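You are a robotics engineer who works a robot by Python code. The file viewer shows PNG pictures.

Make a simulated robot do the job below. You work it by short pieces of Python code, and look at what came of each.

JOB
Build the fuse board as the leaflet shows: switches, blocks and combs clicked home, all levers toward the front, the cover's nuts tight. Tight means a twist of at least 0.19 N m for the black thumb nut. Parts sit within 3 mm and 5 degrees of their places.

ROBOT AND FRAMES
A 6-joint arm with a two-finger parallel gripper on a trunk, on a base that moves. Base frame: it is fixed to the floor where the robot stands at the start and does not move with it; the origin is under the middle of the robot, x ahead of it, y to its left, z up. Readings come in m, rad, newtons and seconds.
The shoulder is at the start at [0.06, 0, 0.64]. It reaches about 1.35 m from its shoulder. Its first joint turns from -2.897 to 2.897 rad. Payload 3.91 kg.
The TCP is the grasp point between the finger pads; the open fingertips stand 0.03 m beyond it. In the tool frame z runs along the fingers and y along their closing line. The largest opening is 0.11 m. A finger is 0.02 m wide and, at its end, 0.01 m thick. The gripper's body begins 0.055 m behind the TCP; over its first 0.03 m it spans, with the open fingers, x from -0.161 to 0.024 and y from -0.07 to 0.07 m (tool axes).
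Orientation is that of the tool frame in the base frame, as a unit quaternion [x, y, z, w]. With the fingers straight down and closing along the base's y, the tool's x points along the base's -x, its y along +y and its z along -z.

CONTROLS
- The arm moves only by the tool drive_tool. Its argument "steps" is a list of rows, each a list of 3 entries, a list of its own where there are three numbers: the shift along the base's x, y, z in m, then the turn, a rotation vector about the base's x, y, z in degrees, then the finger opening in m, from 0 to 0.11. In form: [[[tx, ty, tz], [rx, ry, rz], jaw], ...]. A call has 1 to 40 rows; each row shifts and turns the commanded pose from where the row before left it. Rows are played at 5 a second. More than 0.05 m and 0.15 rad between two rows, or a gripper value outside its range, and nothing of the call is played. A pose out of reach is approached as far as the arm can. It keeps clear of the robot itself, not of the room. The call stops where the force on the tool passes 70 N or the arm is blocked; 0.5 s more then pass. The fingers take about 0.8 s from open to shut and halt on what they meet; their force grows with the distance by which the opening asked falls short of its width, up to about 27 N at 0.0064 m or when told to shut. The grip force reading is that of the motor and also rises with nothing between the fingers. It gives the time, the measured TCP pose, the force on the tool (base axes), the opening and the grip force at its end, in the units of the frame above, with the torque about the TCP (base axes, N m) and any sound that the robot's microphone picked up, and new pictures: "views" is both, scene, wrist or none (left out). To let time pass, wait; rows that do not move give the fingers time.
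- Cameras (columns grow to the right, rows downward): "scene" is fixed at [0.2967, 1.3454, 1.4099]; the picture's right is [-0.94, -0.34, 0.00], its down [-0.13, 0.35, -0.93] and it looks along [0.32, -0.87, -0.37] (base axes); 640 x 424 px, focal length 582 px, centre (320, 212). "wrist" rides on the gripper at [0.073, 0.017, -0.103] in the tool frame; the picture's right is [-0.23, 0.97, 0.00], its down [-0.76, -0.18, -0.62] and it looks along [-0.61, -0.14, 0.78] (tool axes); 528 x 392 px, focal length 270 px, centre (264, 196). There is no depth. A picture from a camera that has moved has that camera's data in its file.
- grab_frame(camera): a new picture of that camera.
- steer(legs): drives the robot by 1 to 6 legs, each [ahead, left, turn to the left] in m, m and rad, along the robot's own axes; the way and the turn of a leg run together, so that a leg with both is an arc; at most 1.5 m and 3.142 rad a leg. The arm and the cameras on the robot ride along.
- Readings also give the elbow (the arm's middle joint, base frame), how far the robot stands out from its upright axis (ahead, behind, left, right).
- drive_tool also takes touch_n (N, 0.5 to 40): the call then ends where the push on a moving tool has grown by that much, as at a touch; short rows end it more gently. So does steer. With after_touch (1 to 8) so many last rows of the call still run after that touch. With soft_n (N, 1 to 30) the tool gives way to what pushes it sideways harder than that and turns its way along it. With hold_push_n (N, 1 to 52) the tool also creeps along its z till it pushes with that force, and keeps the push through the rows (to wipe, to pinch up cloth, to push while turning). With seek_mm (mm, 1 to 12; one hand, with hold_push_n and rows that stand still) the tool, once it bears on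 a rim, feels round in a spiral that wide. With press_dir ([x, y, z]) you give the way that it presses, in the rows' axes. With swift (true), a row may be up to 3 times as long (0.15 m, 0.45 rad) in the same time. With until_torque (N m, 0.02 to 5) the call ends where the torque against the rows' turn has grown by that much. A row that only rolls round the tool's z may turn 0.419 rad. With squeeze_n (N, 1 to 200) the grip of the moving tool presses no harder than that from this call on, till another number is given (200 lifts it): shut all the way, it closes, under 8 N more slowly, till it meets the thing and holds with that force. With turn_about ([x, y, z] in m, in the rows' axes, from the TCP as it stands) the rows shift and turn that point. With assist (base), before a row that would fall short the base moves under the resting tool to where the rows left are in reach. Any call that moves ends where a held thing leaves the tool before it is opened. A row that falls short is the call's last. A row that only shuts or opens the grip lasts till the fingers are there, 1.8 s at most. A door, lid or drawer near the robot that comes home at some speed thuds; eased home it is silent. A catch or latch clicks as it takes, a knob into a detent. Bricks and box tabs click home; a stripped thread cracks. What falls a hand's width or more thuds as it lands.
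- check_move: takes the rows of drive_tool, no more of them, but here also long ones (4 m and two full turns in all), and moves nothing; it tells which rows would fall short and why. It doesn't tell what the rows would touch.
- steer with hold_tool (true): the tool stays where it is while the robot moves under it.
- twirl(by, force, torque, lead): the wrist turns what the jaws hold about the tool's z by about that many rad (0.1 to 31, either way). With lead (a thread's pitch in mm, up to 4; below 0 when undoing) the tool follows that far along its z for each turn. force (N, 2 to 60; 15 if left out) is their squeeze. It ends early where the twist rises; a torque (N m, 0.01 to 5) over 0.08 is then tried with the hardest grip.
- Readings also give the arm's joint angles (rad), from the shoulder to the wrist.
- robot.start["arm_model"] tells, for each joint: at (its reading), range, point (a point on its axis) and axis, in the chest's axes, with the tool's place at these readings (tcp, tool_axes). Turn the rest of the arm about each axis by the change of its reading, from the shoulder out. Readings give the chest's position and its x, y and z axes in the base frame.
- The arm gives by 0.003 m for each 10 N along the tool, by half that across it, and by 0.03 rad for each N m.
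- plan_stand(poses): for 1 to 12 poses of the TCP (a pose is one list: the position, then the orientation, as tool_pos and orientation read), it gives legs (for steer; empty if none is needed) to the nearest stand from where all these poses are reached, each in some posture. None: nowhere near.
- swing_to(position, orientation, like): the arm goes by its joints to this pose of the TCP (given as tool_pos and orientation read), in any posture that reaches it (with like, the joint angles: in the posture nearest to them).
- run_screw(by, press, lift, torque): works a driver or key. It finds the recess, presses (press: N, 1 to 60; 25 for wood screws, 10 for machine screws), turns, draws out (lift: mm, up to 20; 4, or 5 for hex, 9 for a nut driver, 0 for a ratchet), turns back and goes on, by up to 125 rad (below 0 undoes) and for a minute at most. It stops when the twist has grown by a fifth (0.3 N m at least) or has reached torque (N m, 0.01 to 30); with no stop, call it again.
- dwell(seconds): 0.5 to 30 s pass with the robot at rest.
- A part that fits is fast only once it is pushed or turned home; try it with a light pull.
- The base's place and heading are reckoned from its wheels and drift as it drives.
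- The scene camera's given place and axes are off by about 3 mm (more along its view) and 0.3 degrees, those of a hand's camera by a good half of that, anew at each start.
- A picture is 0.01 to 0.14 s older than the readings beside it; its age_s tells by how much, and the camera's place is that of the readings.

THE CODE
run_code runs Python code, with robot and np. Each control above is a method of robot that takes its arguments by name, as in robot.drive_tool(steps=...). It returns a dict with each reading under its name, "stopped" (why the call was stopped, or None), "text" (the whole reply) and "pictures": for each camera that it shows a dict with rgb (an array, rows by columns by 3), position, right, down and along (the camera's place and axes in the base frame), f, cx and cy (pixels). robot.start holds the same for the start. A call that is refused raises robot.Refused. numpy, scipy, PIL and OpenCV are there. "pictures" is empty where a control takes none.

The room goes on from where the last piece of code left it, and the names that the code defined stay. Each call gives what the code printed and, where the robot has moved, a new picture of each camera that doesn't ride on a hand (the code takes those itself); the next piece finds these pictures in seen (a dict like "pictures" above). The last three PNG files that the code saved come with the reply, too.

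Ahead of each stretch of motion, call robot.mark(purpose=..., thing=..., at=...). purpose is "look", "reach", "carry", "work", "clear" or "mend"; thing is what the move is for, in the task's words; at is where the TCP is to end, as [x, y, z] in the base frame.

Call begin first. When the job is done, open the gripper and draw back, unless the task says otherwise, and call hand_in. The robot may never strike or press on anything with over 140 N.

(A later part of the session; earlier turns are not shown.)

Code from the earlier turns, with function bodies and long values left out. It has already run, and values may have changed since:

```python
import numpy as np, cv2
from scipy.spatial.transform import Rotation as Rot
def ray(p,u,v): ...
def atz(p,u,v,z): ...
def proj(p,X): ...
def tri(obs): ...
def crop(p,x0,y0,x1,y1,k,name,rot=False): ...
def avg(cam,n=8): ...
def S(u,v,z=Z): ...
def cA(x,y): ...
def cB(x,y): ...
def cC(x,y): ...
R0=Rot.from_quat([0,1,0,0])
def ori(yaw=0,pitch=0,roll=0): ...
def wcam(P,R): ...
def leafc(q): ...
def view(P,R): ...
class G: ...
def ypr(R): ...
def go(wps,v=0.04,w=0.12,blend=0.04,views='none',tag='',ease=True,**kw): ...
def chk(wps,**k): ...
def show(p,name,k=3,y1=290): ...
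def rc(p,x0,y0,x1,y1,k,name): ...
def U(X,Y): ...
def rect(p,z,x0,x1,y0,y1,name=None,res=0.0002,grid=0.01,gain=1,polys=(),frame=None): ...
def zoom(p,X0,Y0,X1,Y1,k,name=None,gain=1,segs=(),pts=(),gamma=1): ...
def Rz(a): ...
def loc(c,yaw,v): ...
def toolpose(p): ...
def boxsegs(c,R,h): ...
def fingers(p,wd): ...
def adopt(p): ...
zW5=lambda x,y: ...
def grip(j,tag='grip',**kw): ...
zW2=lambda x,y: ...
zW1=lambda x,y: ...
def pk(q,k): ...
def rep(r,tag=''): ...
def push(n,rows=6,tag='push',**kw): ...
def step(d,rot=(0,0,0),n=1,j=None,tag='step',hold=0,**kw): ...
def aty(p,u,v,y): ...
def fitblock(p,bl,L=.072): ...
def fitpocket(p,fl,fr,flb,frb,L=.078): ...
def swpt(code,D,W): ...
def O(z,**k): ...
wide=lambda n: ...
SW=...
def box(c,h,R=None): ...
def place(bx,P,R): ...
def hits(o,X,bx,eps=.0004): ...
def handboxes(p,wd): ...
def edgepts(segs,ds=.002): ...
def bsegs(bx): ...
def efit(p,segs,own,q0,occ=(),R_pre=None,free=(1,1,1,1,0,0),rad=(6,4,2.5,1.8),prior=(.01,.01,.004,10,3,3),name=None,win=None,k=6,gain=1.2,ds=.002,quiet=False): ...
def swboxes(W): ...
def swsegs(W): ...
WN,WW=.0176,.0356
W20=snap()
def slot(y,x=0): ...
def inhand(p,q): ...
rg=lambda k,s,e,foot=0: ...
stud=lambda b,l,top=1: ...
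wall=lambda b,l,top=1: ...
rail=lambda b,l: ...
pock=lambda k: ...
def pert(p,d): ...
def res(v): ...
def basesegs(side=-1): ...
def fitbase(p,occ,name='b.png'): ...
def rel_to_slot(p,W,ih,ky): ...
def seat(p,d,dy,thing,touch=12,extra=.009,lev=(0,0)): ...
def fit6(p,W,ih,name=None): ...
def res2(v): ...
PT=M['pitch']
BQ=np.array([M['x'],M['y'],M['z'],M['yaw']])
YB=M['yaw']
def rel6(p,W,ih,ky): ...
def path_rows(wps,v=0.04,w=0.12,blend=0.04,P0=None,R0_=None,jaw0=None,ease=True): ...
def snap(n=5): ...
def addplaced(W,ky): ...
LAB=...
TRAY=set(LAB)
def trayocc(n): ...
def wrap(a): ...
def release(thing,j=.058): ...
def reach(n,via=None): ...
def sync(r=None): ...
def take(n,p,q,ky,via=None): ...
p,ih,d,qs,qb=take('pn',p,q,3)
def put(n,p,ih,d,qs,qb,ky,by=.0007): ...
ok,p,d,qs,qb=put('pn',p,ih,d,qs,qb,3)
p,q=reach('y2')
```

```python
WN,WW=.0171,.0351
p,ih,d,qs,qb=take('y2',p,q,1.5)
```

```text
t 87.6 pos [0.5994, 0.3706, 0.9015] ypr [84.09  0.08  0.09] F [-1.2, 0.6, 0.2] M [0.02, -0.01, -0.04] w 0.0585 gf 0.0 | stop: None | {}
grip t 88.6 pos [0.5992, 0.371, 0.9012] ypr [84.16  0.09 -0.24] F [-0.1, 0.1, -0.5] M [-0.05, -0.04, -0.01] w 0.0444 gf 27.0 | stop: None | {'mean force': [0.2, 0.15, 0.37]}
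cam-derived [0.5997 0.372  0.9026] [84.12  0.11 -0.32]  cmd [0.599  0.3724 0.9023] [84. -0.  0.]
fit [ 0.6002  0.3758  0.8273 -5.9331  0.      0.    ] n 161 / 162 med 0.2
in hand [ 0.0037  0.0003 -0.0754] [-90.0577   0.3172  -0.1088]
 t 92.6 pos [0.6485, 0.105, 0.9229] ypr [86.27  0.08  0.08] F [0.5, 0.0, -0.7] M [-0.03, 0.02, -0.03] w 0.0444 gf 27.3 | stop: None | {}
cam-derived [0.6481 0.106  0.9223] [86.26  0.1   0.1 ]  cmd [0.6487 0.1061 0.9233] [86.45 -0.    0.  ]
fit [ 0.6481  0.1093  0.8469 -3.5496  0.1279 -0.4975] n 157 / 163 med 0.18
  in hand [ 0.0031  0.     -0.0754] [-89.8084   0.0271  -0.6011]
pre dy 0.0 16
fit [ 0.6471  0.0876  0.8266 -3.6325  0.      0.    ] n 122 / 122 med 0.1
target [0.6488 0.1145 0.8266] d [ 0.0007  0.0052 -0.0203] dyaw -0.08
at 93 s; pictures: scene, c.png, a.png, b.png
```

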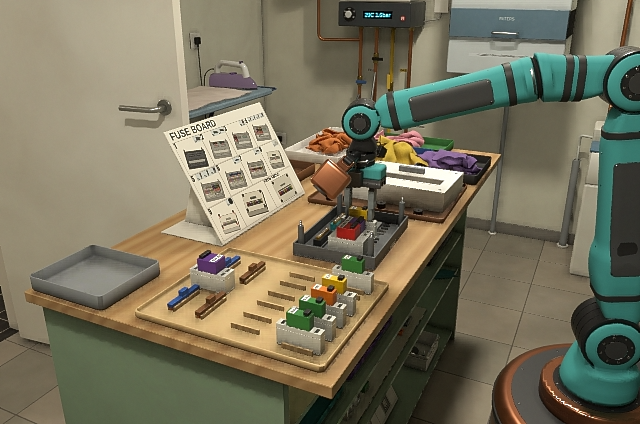

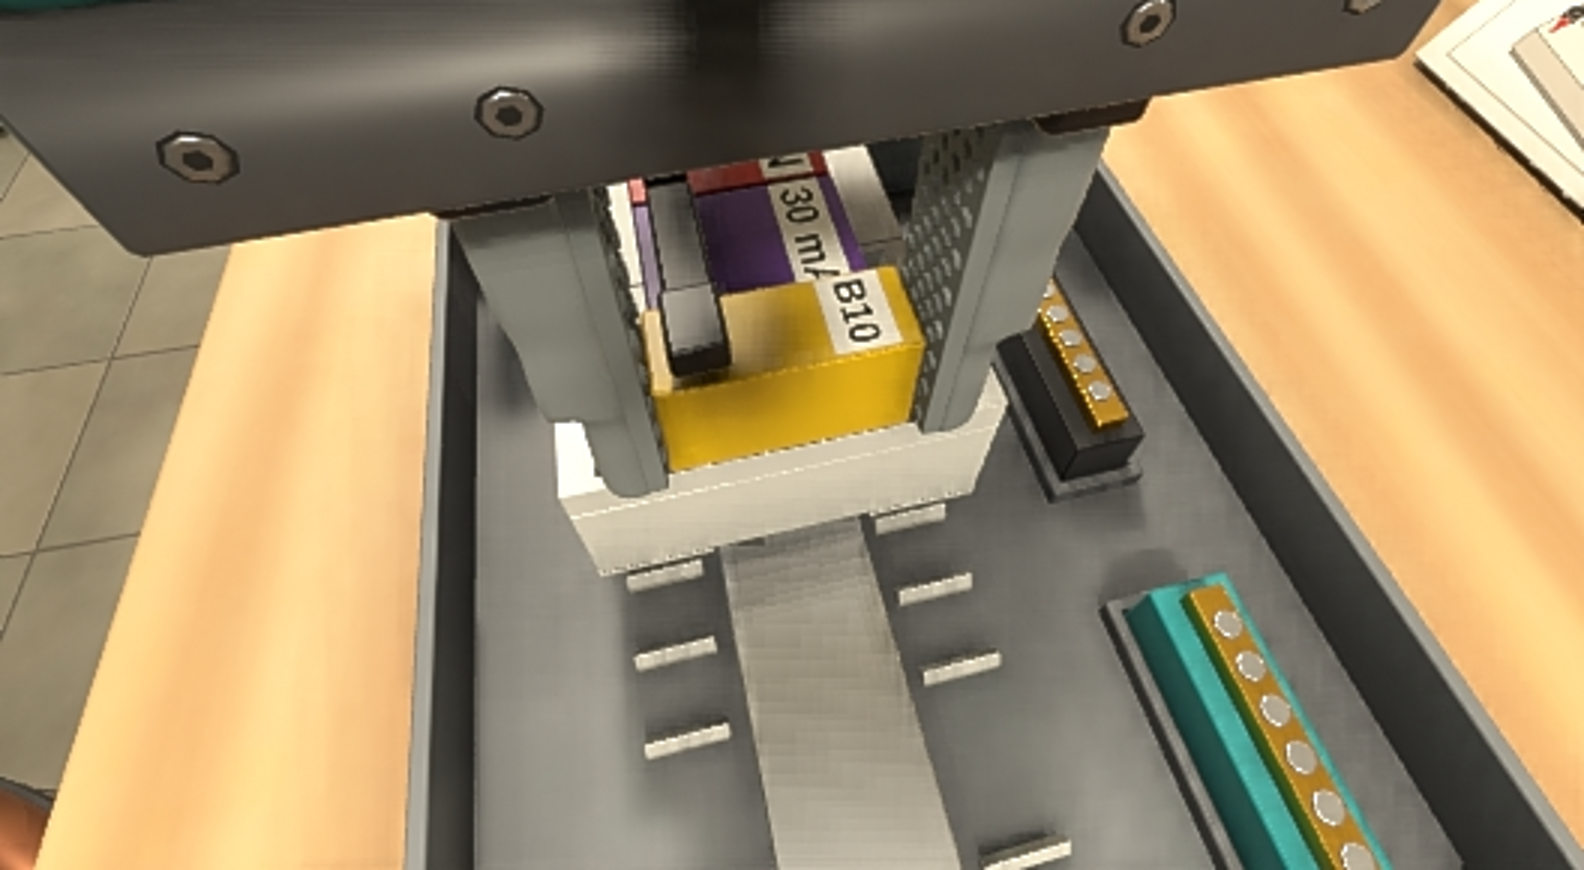

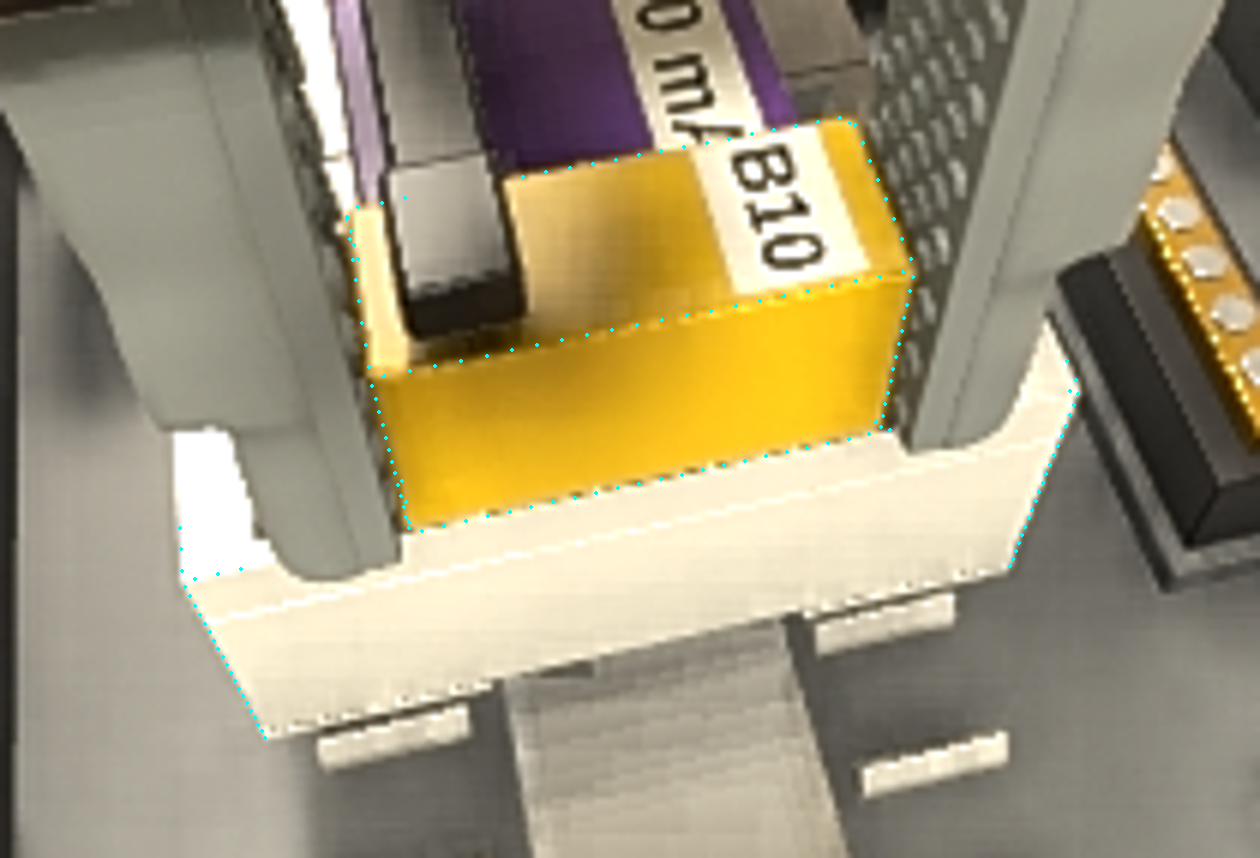

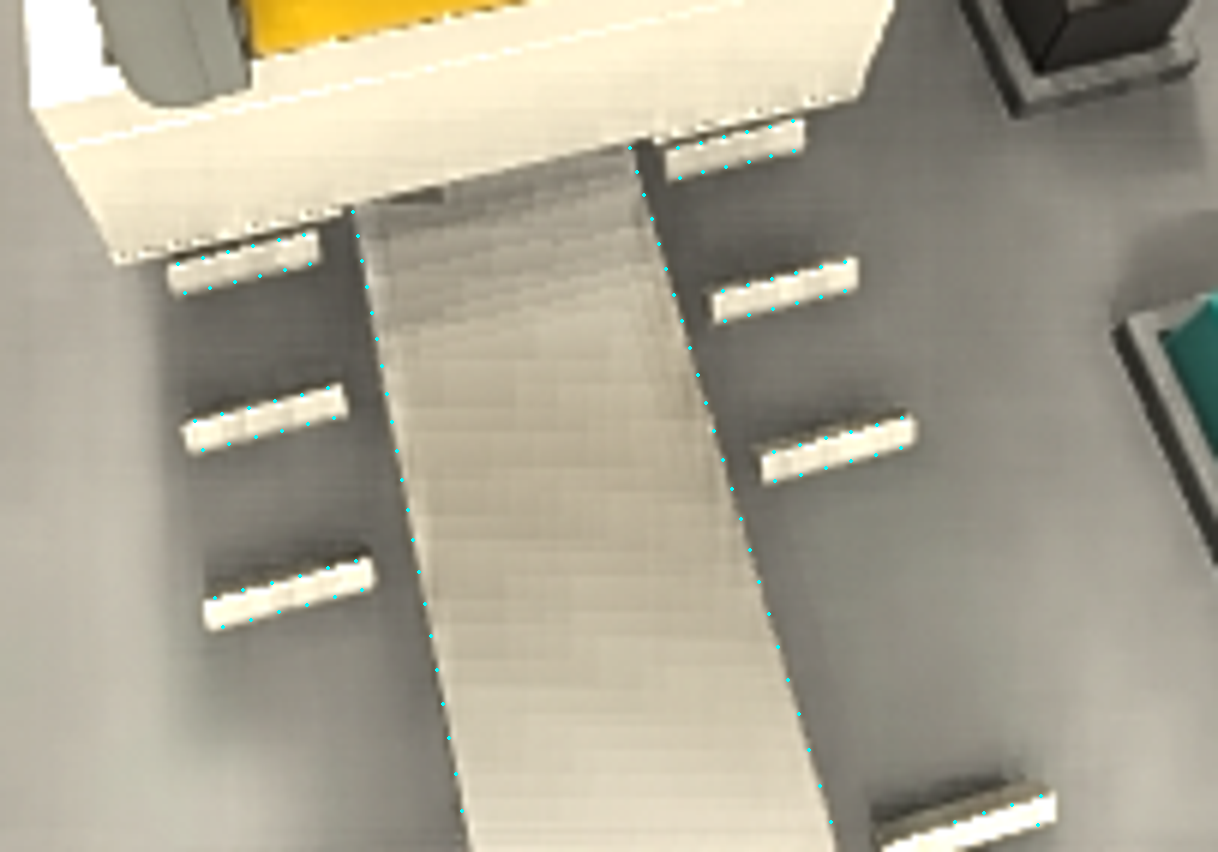

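```python
ok,p,d,qs,qb=put('y2',p,ih,d,qs,qb,1.5,by=.0005)
import os
for f in ('a.png','b.png'): os.remove(f)
```

```text
t 95.0 pos [0.6499, 0.1107, 0.9065] ypr [86.27 -0.    0.  ] F [0.0, -0.5, 1.8] M [-0.05, -0.04, 0.0] w 0.0444 gf 27.2 | stop: stopped in row 9: the force on the tool changed by as much as was asked; the commanded pose now lies on the row's line, as far along as the tool got | {'heard': 'snap', 'stopped in row 9': "the force on the tool changed by as much as was asked; the commanded pose now lies on the row's line, as far along as the tool got"}
pull t 95.6 pos [0.6499, 0.1107, 0.9065] ypr [86.27 -0.    0.  ] F [1.5, -2.8, -7.3] M [-0.06, -0.03, -0.02] w 0.0444 gf 27.3 | stop: None | {'mean force': [1.06, -2.52, -6.13]}
cam-derived [0.6488 0.1104 0.9065] [86.36  0.03  0.03]  cmd [0.6485 0.1114 0.9065] [86.27 -0.    0.  ]
fit [ 0.6489  0.1137  0.8311 -3.4313  0.0649 -0.5311] n 155 / 162 med 0.14
  in hand [ 0.0032  0.     -0.0754] [-89.7901   0.0398  -0.5604]
pre dy -0.001 16
fit [ 0.6471  0.0865  0.8277 -3.492   0.      0.    ] n 112 / 113 med 0.1
target [0.6488 0.1134 0.8277] d [-0.0002 -0.0003 -0.0034] dyaw -0.06
OK
at 96 s; pictures: scene, c.png
```

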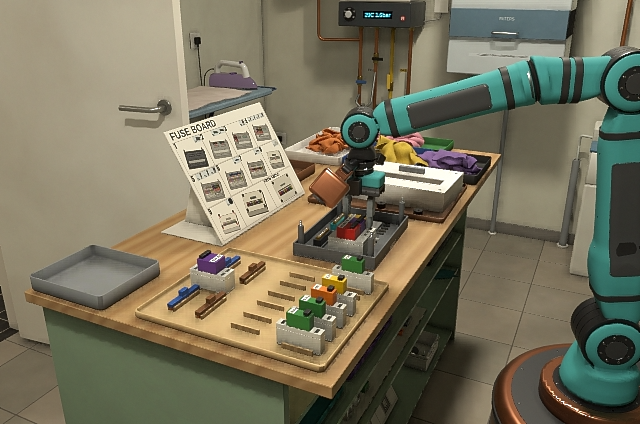

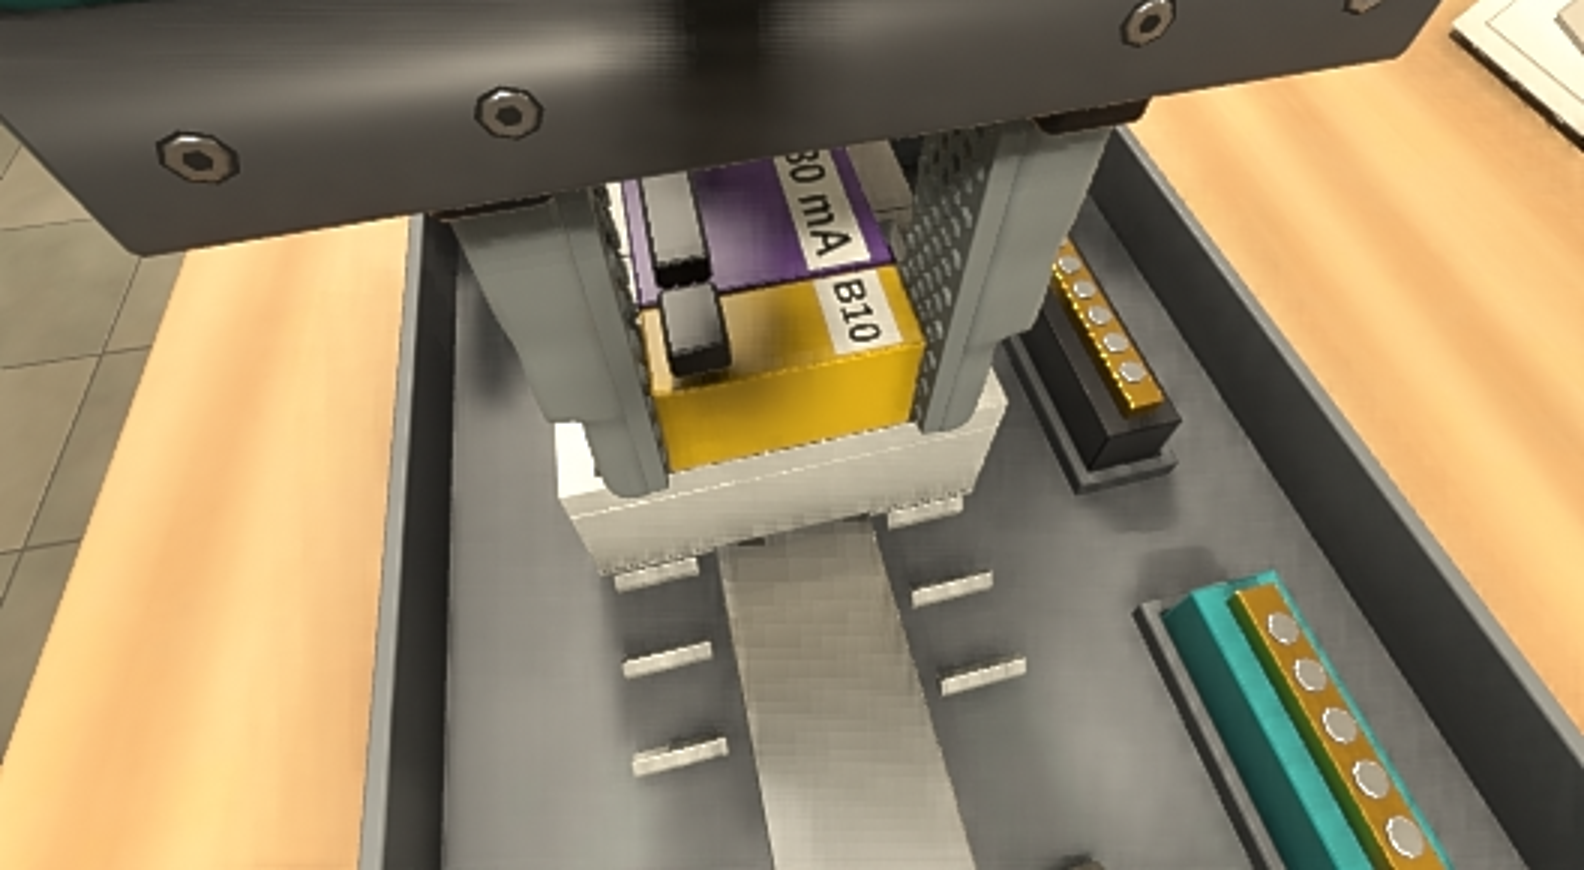

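```python
OFF=np.array([-.002,.001]); HIST={}
def rm(*fs):
    for f in fs:
        if os.path.exists(f): os.remove(f)
def cycle(prev,n,ky,via1=None,via2=None):
    release(prev)
    p,q=reach(n,via1); HIST[n+'_hover']=p
    assert np.linalg.norm(q[:2]-SW[n][:2]-OFF)<.006 and abs(q[2]-.827)<.003 and abs(wrap(q[3]-SW[n][2]))<2, 'check pick'
    p,ih,d,qs,qb=take(n,p,q,ky,via2); G.st=(p,ih,d,qs,qb)
    assert abs(d[0])<.004 and .001<d[1]<.009 and abs(qs[5]+.5)<1 and abs(qb[3]-qs[3])<1.5, 'check place'
    ok,p,d,qs,qb=put(n,p,ih,d,qs,qb,ky,by=.0004); HIST[n+'_set']=p; G.st=(p,ih,d,qs,qb); rm('a.png','b.png'); return ok
ok=cycle('yellow B10 switch','g3',.5)
```

```text
open t 97.0 pos [0.6499, 0.1108, 0.9064] ypr [86.27 -0.    0.  ] F [0.3, -1.3, 0.2] M [-0.02, 0.01, 0.0] w 0.0586 gf 0.0 | stop: None | {'mean force': [0.22, -0.55, -0.62]}
 t 99.8 pos [0.5962, 0.3262, 0.9434] ypr [83.92  0.08  0.09] F [-0.2, -0.4, 0.7] M [0.02, 0.0, -0.01] w 0.0624 gf 0.0 | stop: None | {}
cam-derived [0.5941 0.3259 0.9444] [83.95  0.14  0.12]  cmd [0.5947 0.3256 0.942 ] [83.65 -0.    0.  ]
fit [ 0.5932  0.3292  0.8268 -5.7359  0.      0.    ] n 198 / 202 med 0.2
 t 101.0 pos [0.5946, 0.326, 0.9014] ypr [84.    0.09 -0.08] F [-1.0, -0.3, 0.1] M [0.01, 0.02, 0.0] w 0.0581 gf 0.0 | stop: None | {}
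grip t 101.9 pos [0.5946, 0.3259, 0.9015] ypr [84.   -0.07 -0.25] F [-0.4, -0.9, 1.9] M [-0.07, 0.15, 0.02] w 0.0445 gf 26.9 | stop: None | {'mean force': [-0.2, 0.25, 1.22]}
cam-derived [0.5932 0.3269 0.902 ] [83.97 -0.12 -0.1 ]  cmd [0.5929 0.3262 0.9025] [84.26 -0.    0.  ]
fit [ 0.5935  0.3302  0.8266 -5.8576  0.      0.    ] n 147 / 164 med 0.19
in hand [ 0.0034  0.0002 -0.0754] [-89.8278   0.0964   0.1252]
 t 105.2 pos [0.6478, 0.0882, 0.9236] ypr [86.43 -0.32 -0.17] F [-0.1, -0.4, -0.5] M [-0.01, -0.01, 0.0] w 0.0445 gf 27.4 | stop: None | {}
cam-derived [0.6469 0.0887 0.9229] [86.33 -0.09  0.05]  cmd [0.6475 0.0885 0.9233] [86.45 -0.    0.  ]
fit [ 0.647   0.0917  0.8481 -3.5831  0.0329  0.0249] n 146 / 163 med 0.18
  in hand [ 0.0031  0.0001 -0.0748] [-89.9138  -0.0194   0.1158]
pre dy 0.0003 15
fit [ 0.6462  0.0881  0.8266 -3.6187  0.      0.    ] n 121 / 122 med 0.1
target [0.6468 0.0971 0.8266] d [-0.0002  0.0054 -0.0214] dyaw -0.04
 t 107.6 pos [0.6499, 0.0943, 0.9045] ypr [86.44  0.01 -0.16] F [-0.1, 0.8, 1.5] M [0.01, -0.04, -0.04] w 0.0445 gf 27.2 | stop: stopped in row 9: the force on the tool changed by as much as was asked; the commanded pose now lies on the row's line, as far along as the tool got | {'heard': 'snap', 'stopped in row 9': "the force on the tool changed by as much as was asked; the commanded pose now lies on the row's line, as far along as the tool got"}
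pull t 108.2 pos [0.65, 0.0943, 0.9045] ypr [86.44 -0.    0.  ] F [-3.6, -1.7, -6.6] M [0.0, -0.05, 0.01] w 0.0445 gf 26.8 | stop: None | {'mean force': [-3.81, -1.07, -5.91]}
cam-derived [0.6463 0.0938 0.9051] [86.37 -0.05 -0.05]  cmd [0.6486 0.095  0.9045] [86.44 -0.    0.  ]
fit [ 0.6465  0.0964  0.8314 -2.5688  0.197  -0.1315] n 151 / 165 med 0.31
  in hand [ 0.0027  0.     -0.0737] [-88.9407   0.2501  -0.0824]
pre dy -0.0007 12
fit [ 0.6456  0.0871  0.8268 -3.5342  0.      0.    ] n 102 / 103 med 0.11
target [0.6461 0.0961 0.8268] d [-0.0004 -0.0003 -0.0046] dyaw -0.97
OK
at 108 s; pictures: scene, c.png
```

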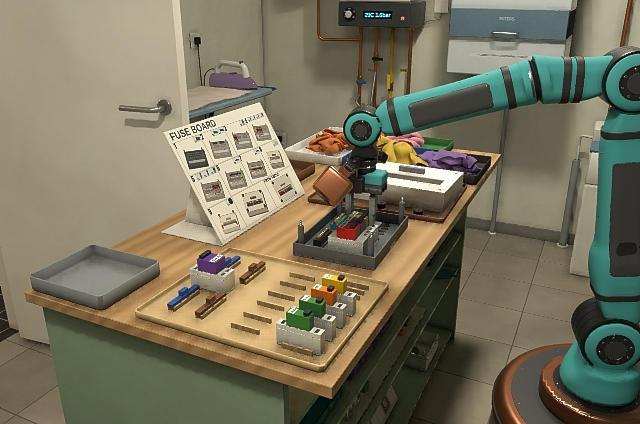

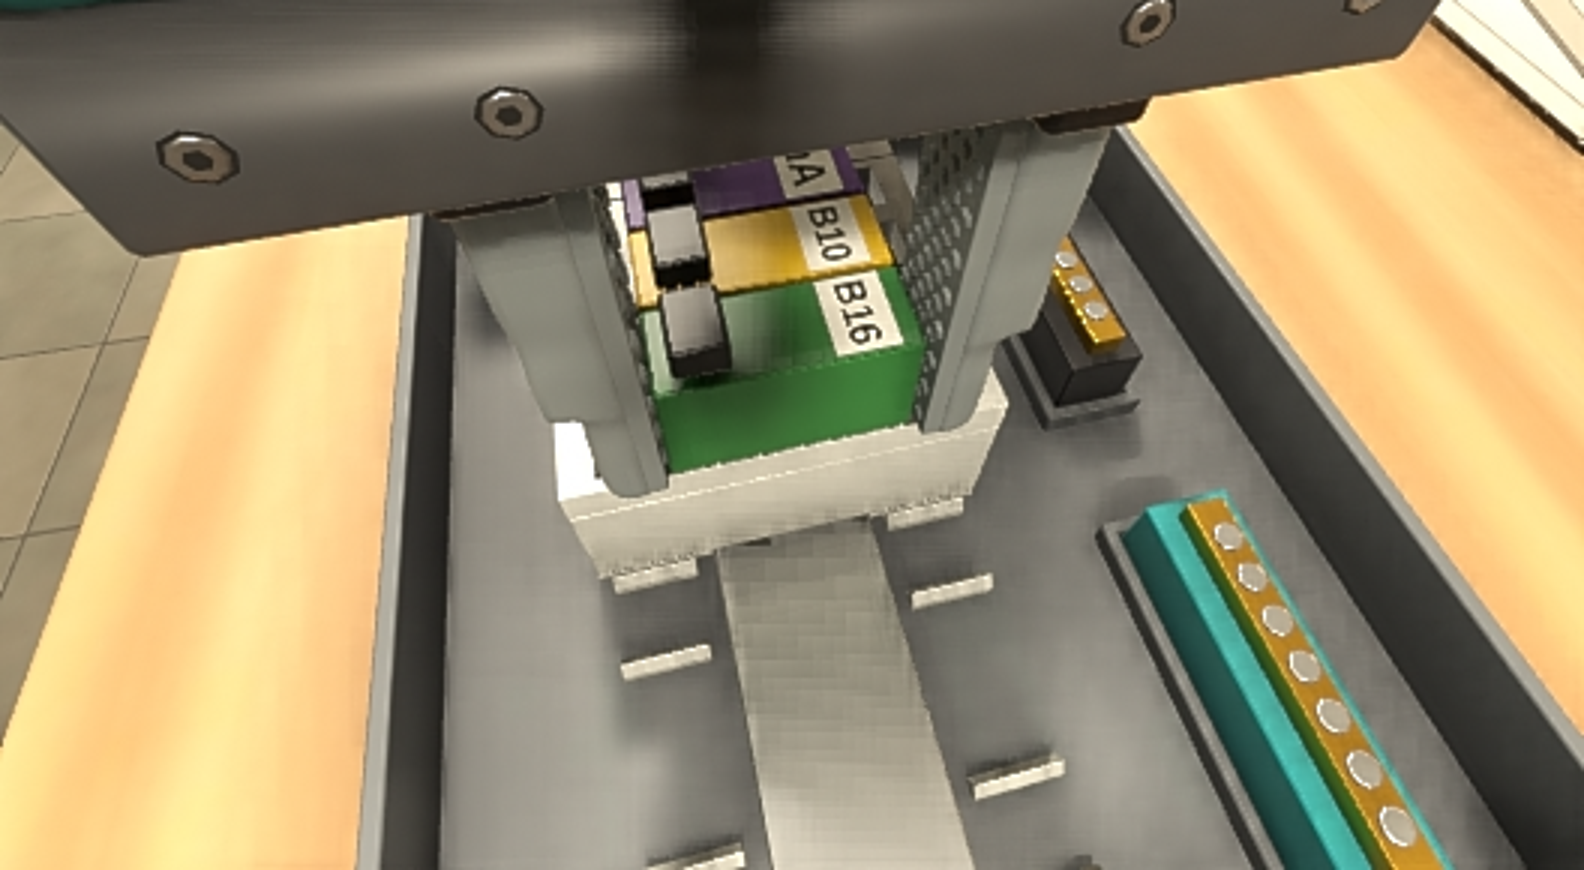

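```python
ok=cycle('green B16 switch','or',-.5)
```

```text
open t 109.2 pos [0.65, 0.0943, 0.9045] ypr [86.44 -0.    0.  ] F [0.2, -1.0, -1.6] M [-0.03, 0.02, -0.03] w 0.0582 gf 0.1 | stop: None | {'mean force': [0.04, 0.1, -0.82]}
 t 113.1 pos [0.608, 0.464, 0.9457] ypr [84.09  0.11 -0.56] F [0.0, 0.2, -0.2] M [0.01, 0.0, 0.0] w 0.0623 gf 0.1 | stop: None | {}
cam-derived [0.6088 0.4653 0.9456] [84.17  0.1  -0.47]  cmd [0.6091 0.4654 0.942 ] [84.27 -0.    0.  ]
fit [ 0.61    0.4672  0.827  -6.0791  0.      0.    ] n 211 / 212 med 0.21
 t 114.4 pos [0.6105, 0.4626, 0.9024] ypr [83.68 -0.16 -0.01] F [-0.2, 0.8, -0.5] M [0.0, 0.0, 0.02] w 0.0582 gf 0.0 | stop: None | {}
grip t 115.7 pos [0.6104, 0.4627, 0.9021] ypr [83.68 -0.49 -0.03] F [-0.8, 1.1, 1.1] M [0.03, -0.06, -0.01] w 0.0445 gf 27.6 | stop: None | {'mean force': [-0.24, -0.13, 0.75]}
cam-derived [0.6084 0.4638 0.9027] [83.69 -0.41  0.04]  cmd [0.6096 0.4642 0.9025] [83.92 -0.    0.  ]
fit [ 0.6087  0.4673  0.8268 -5.6896  0.      0.    ] n 160 / 162 med 0.21
in hand [ 0.004   0.0001 -0.0759] [-89.3795  -0.0457   0.4095]
 t 120.5 pos [0.6466, 0.0697, 0.9237] ypr [86.27 -0.17  0.16] F [0.3, 0.2, -1.2] M [0.0, 0.01, -0.01] w 0.0445 gf 26.7 | stop: None | {}
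cam-derived [0.6435 0.0706 0.9247] [86.31  0.01  0.27]  cmd [0.6462 0.0699 0.9238] [86.45 -0.    0.  ]
fit [ 0.6432  0.0742  0.8487 -3.3253  0.4107 -0.1395] n 155 / 163 med 0.14
  in hand [ 0.0036  0.0002 -0.076 ] [-89.6378   0.1389  -0.1478]
pre dy 0.001 16
fit [ 0.6447  0.0888  0.8284 -3.54    0.      0.    ] n 124 / 125 med 0.11
target [0.6441 0.0798 0.8284] d [ 0.001   0.0056 -0.0203] dyaw -0.21
 t 122.9 pos [0.6469, 0.0752, 0.9066] ypr [86.11 -0.16 -0.01] F [1.2, 0.4, 1.9] M [-0.01, -0.01, 0.03] w 0.0445 gf 27.2 | stop: stopped in row 9: the force on the tool changed by as much as was asked; the commanded pose now lies on the row's line, as far along as the tool got | {'heard': 'snap', 'stopped in row 9': "the force on the tool changed by as much as was asked; the commanded pose now lies on the row's line, as far along as the tool got"}
pull t 123.6 pos [0.647, 0.0752, 0.9066] ypr [86.11 -0.16 -0.01] F [0.1, 0.3, -7.2] M [-0.02, -0.02, 0.01] w 0.0445 gf 26.6 | stop: None | {'mean force': [0.05, 0.1, -6.83]}
cam-derived [0.6464 0.0763 0.9061] [86.26 -0.19 -0.01]  cmd [0.6456 0.0759 0.9066] [86.11 -0.16 -0.01]
fit [ 0.6464  0.0797  0.83   -3.4777  0.1585 -0.233 ] n 151 / 162 med 0.16
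  in hand [ 0.0036  0.0002 -0.076 ] [-89.7391   0.1651  -0.0397]
pre dy 0.0003 12
fit [ 0.6469  0.0881  0.8265 -3.5541  0.      0.    ] n 102 / 103 med 0.11
target [0.6463 0.0791 0.8265] d [-0.0001 -0.0006 -0.0035] dyaw -0.08
OK
at 124 s; pictures: scene, c.png
```

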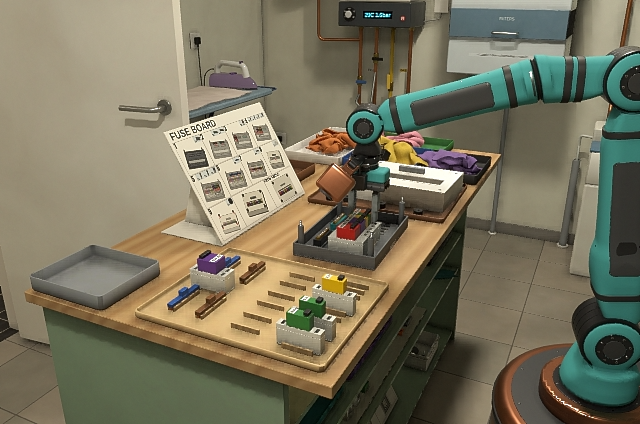

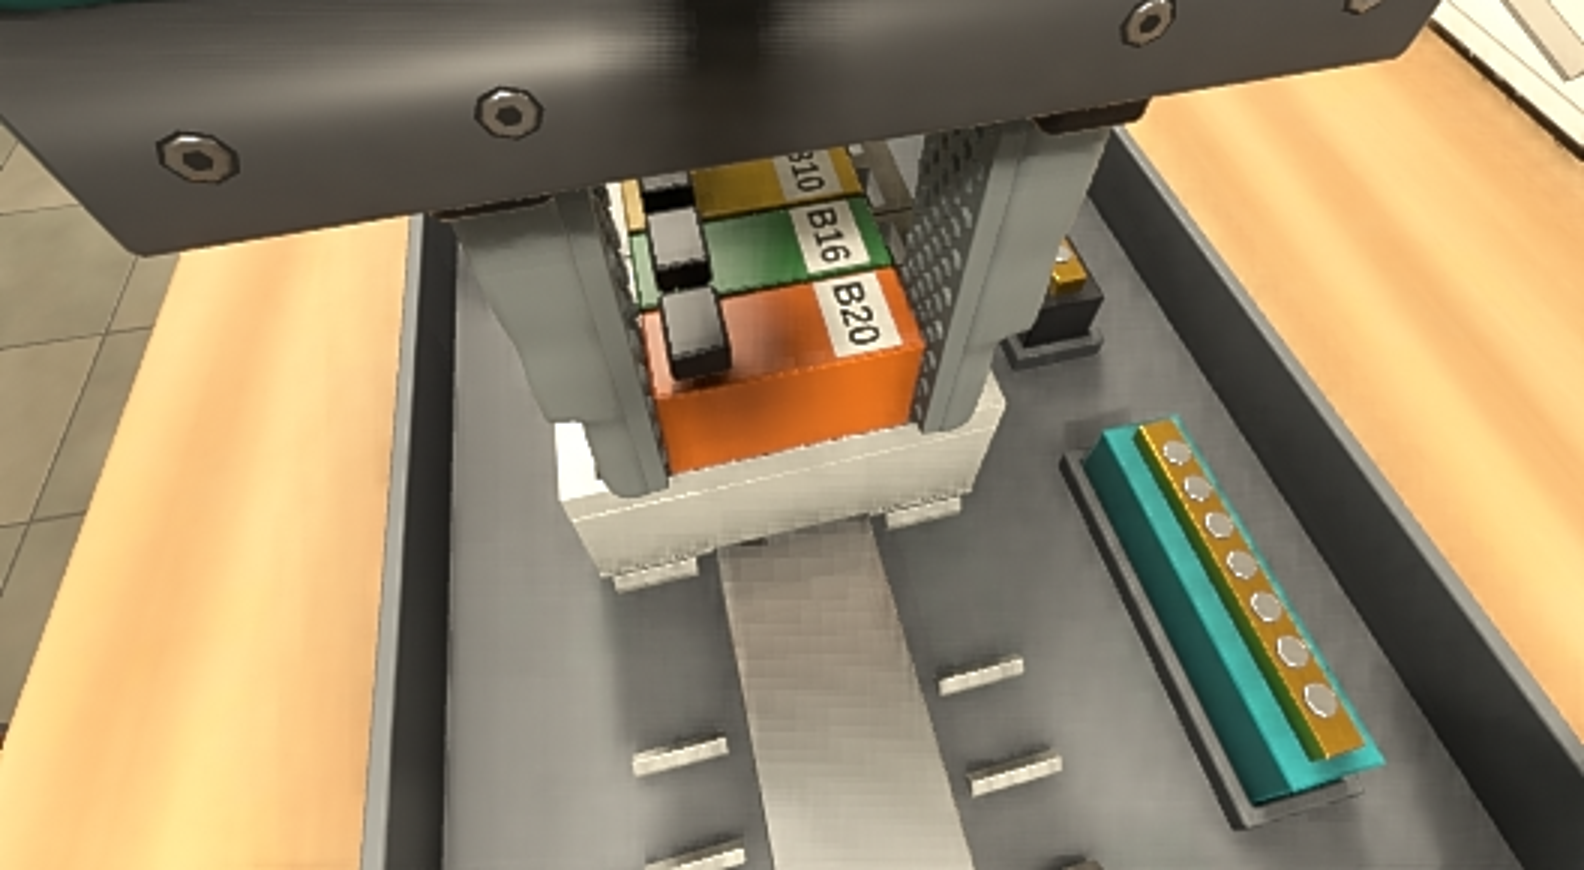

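```python
q=efit(W20,swsegs(WW),swboxes(WW),[.868,.423,.8265,176],occ=handboxes(W20,.064),prior=(.01,.01,.001,10,3,3),rad=(6,4,2.5,1.8))
OFF=q[:2]-SW['pf'][:2]; print(OFF)
sync(); via1=[([.757,.25,.975],ori(-4),None)]
chk([([G.P[0],G.P[1],.965],None,None)]+via1+[([q[0],q[1],.968],ori(-94),.062),([q[0],q[1],.903],None,None)],w=.14)
release('orange B20 switch')
p,q=reach('pf',via1); HIST['pf_hover']=p
```

```text
fit [  0.8673   0.4225   0.8262 174.3971   0.       0.    ] n 75 / 76 med 0.24
[-0.0073  0.0002]
27 every row is in reach
open t 125.4 pos [0.6469, 0.075, 0.9066] ypr [86.11 -0.16 -0.01] F [-0.1, -0.5, 0.3] M [0.03, 0.01, 0.01] w 0.0583 gf 0.1 | stop: None | {'mean force': [0.19, 0.39, -0.61]}
 t 131.7 pos [0.869, 0.4218, 0.9442] ypr [-93.81   0.25  -0.07] F [0.1, 0.3, 0.2] M [0.0, -0.01, 0.0] w 0.0623 gf 0.2 | stop: None | {}
cam-derived [0.8645 0.4219 0.944 ] [-93.82   0.22  -0.18]  cmd [0.8673 0.4225 0.942 ] [-93.95  -0.     0.  ]
fit [  0.8639   0.421    0.8265 175.4891   0.       0.    ] n 223 / 235 med 0.18
at 132 s; pictures: scene, c.png, b.png
```

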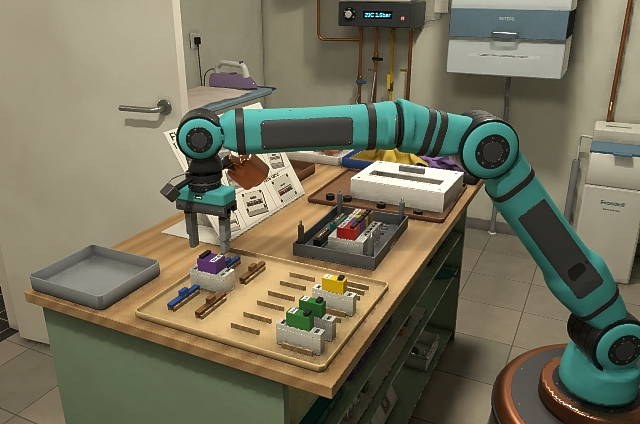

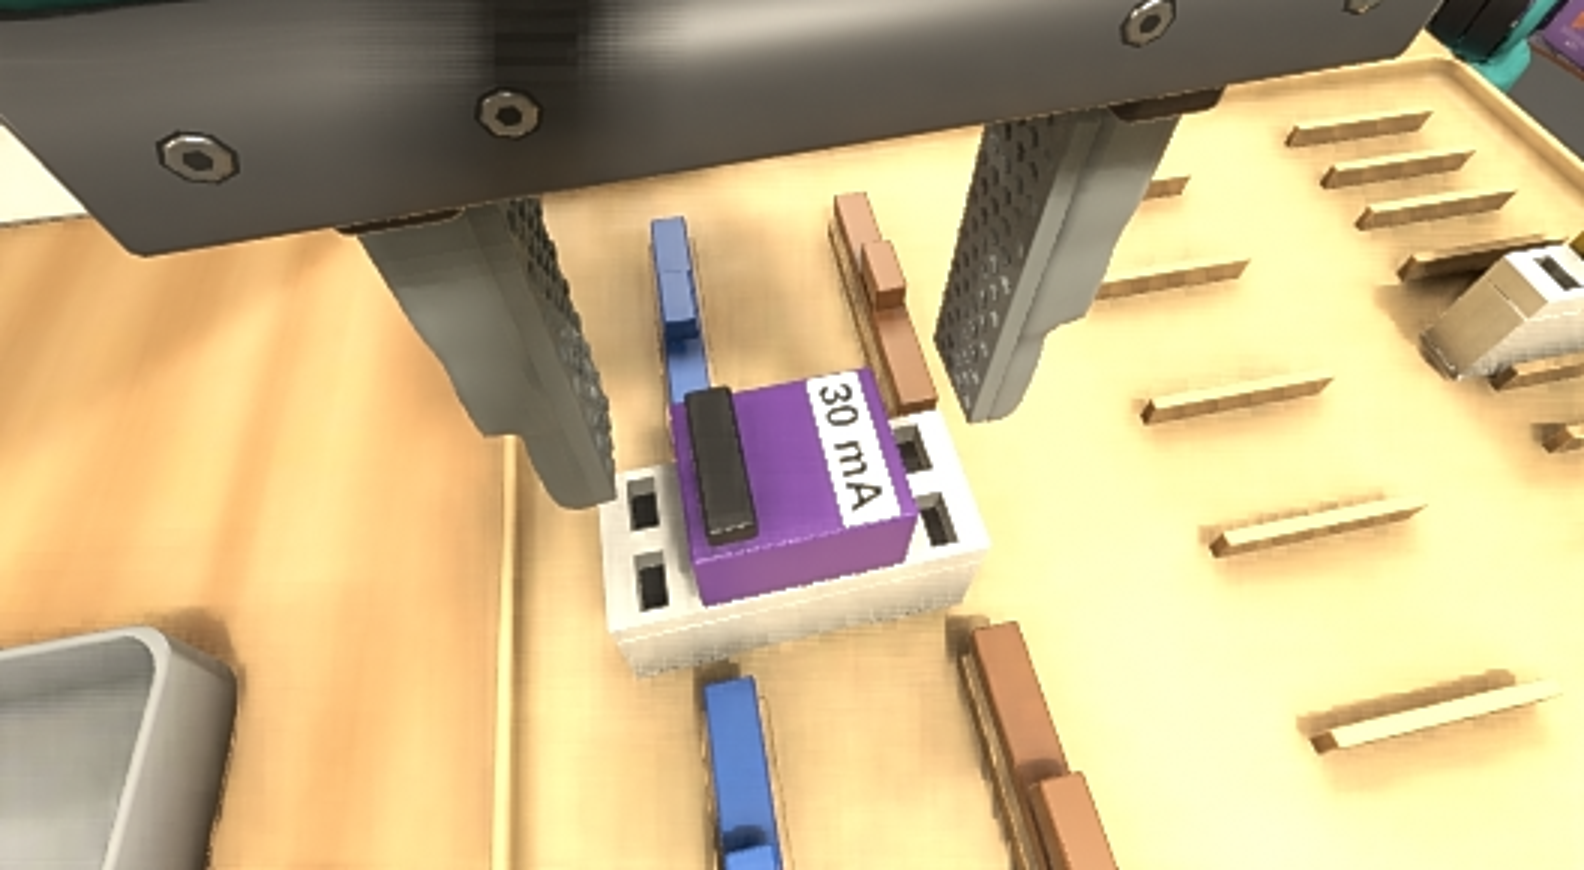

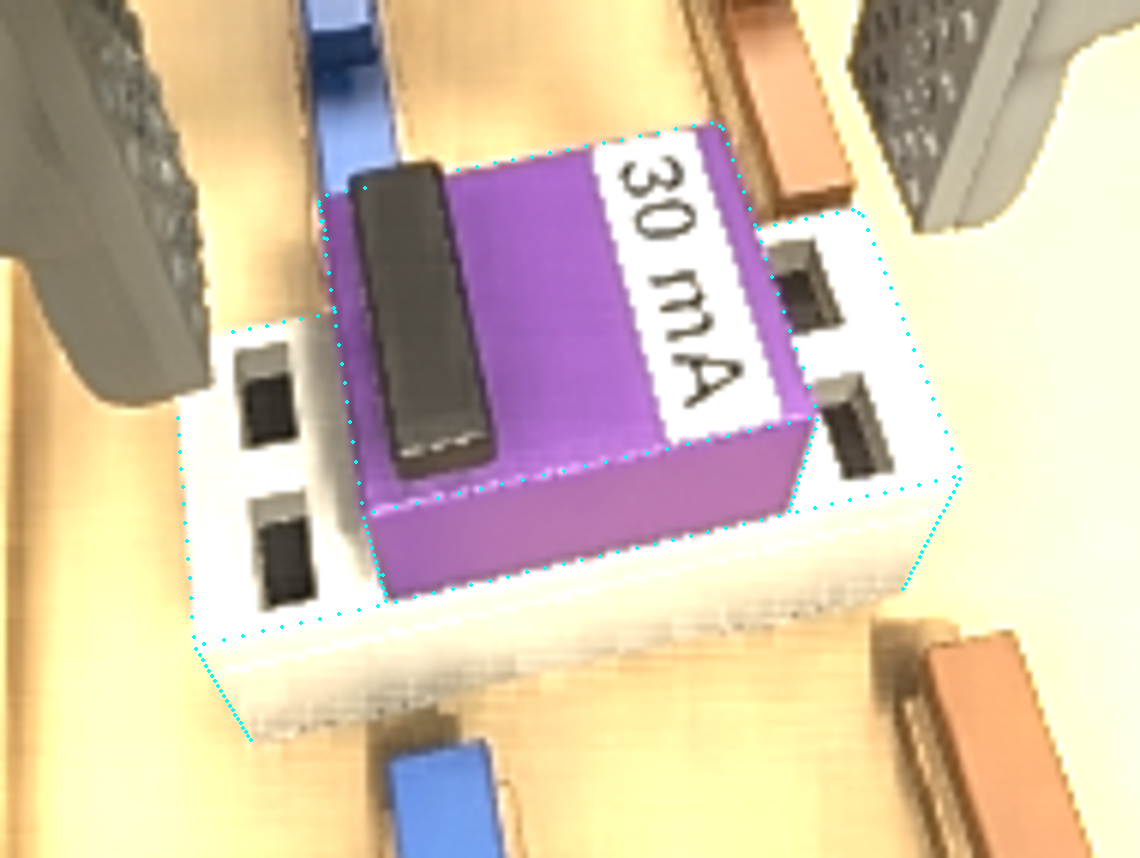

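```python
p,ih,d,qs,qb=take('pf',p,q,-2,via=[([.755,.235,1.015],ori(-4),None)])
assert abs(d[0])<.004 and .001<d[1]<.009 and abs(qs[5]+.5)<1 and abs(qb[3]-qs[3])<1.5, 'check place'
ok,p,d,qs,qb=put('pf',p,ih,d,qs,qb,-2,by=.0005); HIST['pf_set']=p; rm('a.png','b.png')
```

```text
t 132.9 pos [0.8685, 0.4209, 0.9018] ypr [-94.62  -0.24  -0.09] F [0.4, -0.8, -0.3] M [0.0, -0.05, 0.02] w 0.0585 gf 0.0 | stop: None | {}
grip t 134.3 pos [0.868, 0.4207, 0.9019] ypr [-94.78  -0.24  -0.09] F [-0.6, 0.4, -0.6] M [0.03, 0.03, -0.04] w 0.0448 gf 26.9 | stop: None | {'mean force': [0.0, 0.24, 0.15]}
cam-derived [0.8652 0.4218 0.9024] [-94.79  -0.24  -0.08]  cmd [0.8639 0.421  0.9023] [-94.51  -0.     0.  ]
fit [  0.8655   0.4213   0.8268 175.2141   0.       0.    ] n 196 / 204 med 0.2
in hand [ 0.0008  0.0004 -0.0756] [-89.9971   0.0792   0.2369]
 t 141.3 pos [0.6466, 0.0462, 0.9252] ypr [85.95 -0.08  0.08] F [0.2, -0.6, -1.3] M [-0.01, -0.03, 0.01] w 0.0448 gf 27.0 | stop: None | {}
cam-derived [0.646  0.0462 0.9241] [86.02 -0.11  0.09]  cmd [0.6451 0.0462 0.9235] [86.45 -0.    0.  ]
fit [ 0.6455  0.0465  0.8485 -3.969   0.4245 -0.4507] n 198 / 205 med 0.21
  in hand [ 0.0004  0.0004 -0.0756] [-89.9845   0.3332  -0.341 ]
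pre dy -0.0007 20
fit [ 0.646   0.0872  0.8264 -3.6421  0.      0.    ] n 120 / 120 med 0.1
target [0.6437 0.0513 0.8264] d [-0.0017  0.0048 -0.0221] dyaw 0.33
 t 143.6 pos [0.6456, 0.0505, 0.9054] ypr [86.6  -0.24 -0.09] F [-1.0, 0.8, -1.0] M [-0.02, -0.17, 0.03] w 0.0448 gf 26.8 | stop: stopped in row 9: the force on the tool changed by as much as was asked; the commanded pose now lies on the row's line, as far along as the tool got | {'heard': 'snap', 'stopped in row 9': "the force on the tool changed by as much as was asked; the commanded pose now lies on the row's line, as far along as the tool got"}
pull t 144.3 pos [0.6456, 0.0505, 0.9054] ypr [86.6  -0.24 -0.09] F [-1.4, 0.4, -7.2] M [-0.03, -0.16, 0.01] w 0.0448 gf 27.0 | stop: None | {'mean force': [-0.78, 1.13, -5.16]}
cam-derived [0.6447 0.0515 0.9081] [86.57 -0.18 -0.09]  cmd [0.6442 0.0512 0.9054] [86.6  -0.24 -0.09]
fit [ 0.6446  0.0518  0.8325 -3.5612  0.0477 -0.348 ] n 199 / 205 med 0.19
  in hand [ 0.0005  0.0002 -0.0756] [-90.1318   0.1365  -0.1662]
pre dy -0.0002 18
fit [ 0.6466  0.0872  0.8293 -3.5629  0.      0.    ] n 114 / 114 med 0.11
target [0.6444 0.0513 0.8293] d [-0.0002 -0.0005 -0.0033] dyaw -0.0
OK
at 144 s; pictures: scene, c.png
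```

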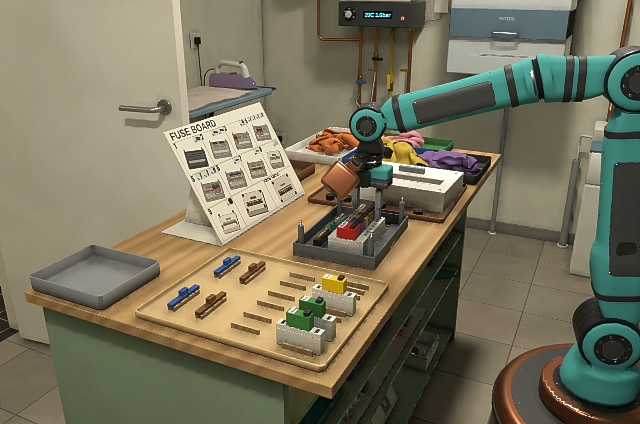

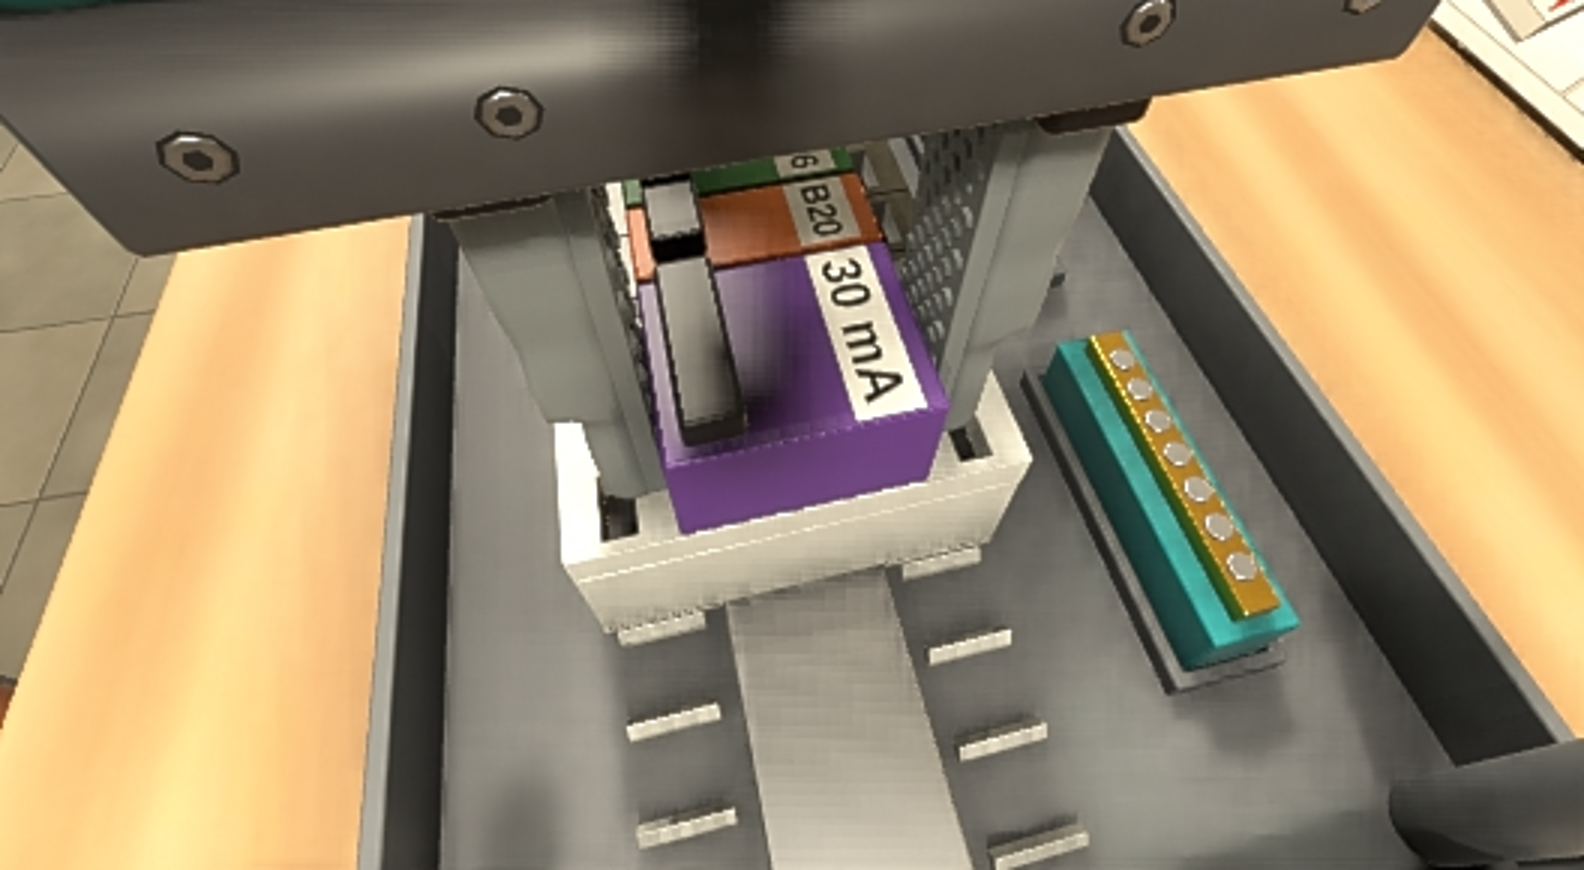

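```python
OFF=np.array([-.0025,.0003]); ok=cycle('second purple 30 mA switch','g2',-3.5)
```

```text
open t 145.8 pos [0.6456, 0.0503, 0.9054] ypr [86.44 -0.24 -0.09] F [1.0, -1.4, -0.6] M [-0.03, 0.01, -0.03] w 0.0586 gf 0.2 | stop: None | {'mean force': [-0.6, 0.43, -1.03]}
 t 149.9 pos [0.6161, 0.5137, 0.9437] ypr [84.09 -0.09  0.24] F [-0.2, 0.1, -0.7] M [-0.01, 0.02, 0.03] w 0.0618 gf 0.0 | stop: None | {}
cam-derived [0.6146 0.5145 0.9449] [83.94 -0.14  0.35]  cmd [0.6138 0.5116 0.942 ] [83.85 -0.    0.  ]
fit [ 0.6129  0.5137  0.8272 -6.0407  0.      0.    ] n 204 / 207 med 0.21
 t 151.3 pos [0.6143, 0.5072, 0.9009] ypr [84.    0.01 -0.16] F [-0.4, 0.1, -0.8] M [-0.01, 0.02, -0.01] w 0.0584 gf 0.2 | stop: None | {}
grip t 152.5 pos [0.6138, 0.5075, 0.901] ypr [84.    0.17 -0.15] F [-0.4, 1.1, 0.1] M [-0.04, 0.0, 0.0] w 0.0444 gf 26.5 | stop: None | {'mean force': [0.09, -0.06, -0.03]}
cam-derived [0.6129 0.5103 0.9029] [83.99  0.18 -0.09]  cmd [0.6126 0.5107 0.9026] [83.96 -0.    0.  ]
fit [ 0.6133  0.5154  0.8277 -5.9185  0.      0.    ] n 156 / 160 med 0.2
in hand [ 0.0049  0.0002 -0.0751] [-89.9112   0.0891  -0.1801]
 t 157.8 pos [0.6446, 0.0109, 0.9224] ypr [86.6   0.33 -0.15] F [0.2, 0.0, -0.8] M [-0.02, 0.0, -0.04] w 0.0444 gf 26.8 | stop: None | {}
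cam-derived [0.6432 0.0133 0.9196] [86.56  0.25 -0.19]  cmd [0.643  0.0152 0.9231] [86.45 -0.    0.  ]
fit [ 0.6435  0.0178  0.8448 -2.9652  0.2877 -0.4617] n 157 / 162 med 0.21
  in hand [ 0.0043  0.0003 -0.0748] [-89.5232   0.4754  -0.7073]
pre dy 0.0003 16
fit [ 0.6465  0.0881  0.8257 -3.5369  0.      0.    ] n 97 / 97 med 0.12
target [0.6427 0.0252 0.8257] d [-0.0008  0.0074 -0.0191] dyaw -0.57
 t 160.3 pos [0.6441, 0.0197, 0.9048] ypr [86.19  0.01 -0.16] F [-2.5, -3.3, 0.6] M [-0.16, -0.07, 0.02] w 0.0444 gf 27.1 | stop: stopped in row 10: the force on the tool changed by as much as was asked; the commanded pose now lies on the row's line, as far along as the tool got | {'heard': 'snap', 'stopped in row 10': "the force on the tool changed by as much as was asked; the commanded pose now lies on the row's line, as far along as the tool got"}
pull t 161.0 pos [0.6441, 0.0197, 0.9048] ypr [86.19  0.01 -0.16] F [0.8, -2.2, -6.5] M [-0.12, -0.06, 0.03] w 0.0444 gf 27.0 | stop: None | {'mean force': [0.04, -2.89, -5.71]}
cam-derived [0.642  0.0216 0.9048] [86.17  0.08 -0.2 ]  cmd [0.6427 0.0204 0.9048] [86.19  0.01 -0.16]
fit [ 0.6422  0.0261  0.8301 -3.3599  0.3517 -0.3968] n 155 / 163 med 0.2
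  in hand [ 0.0044  0.0003 -0.0747] [-89.5278   0.5551  -0.4785]
pre dy 0.001 16
fit [ 0.6461  0.0886  0.8266 -3.6221  0.      0.    ] n 109 / 111 med 0.12
target [0.6421 0.0258 0.8266] d [-0.0001 -0.0003 -0.0035] dyaw -0.26
OK
at 161 s; pictures: scene, c.png
```

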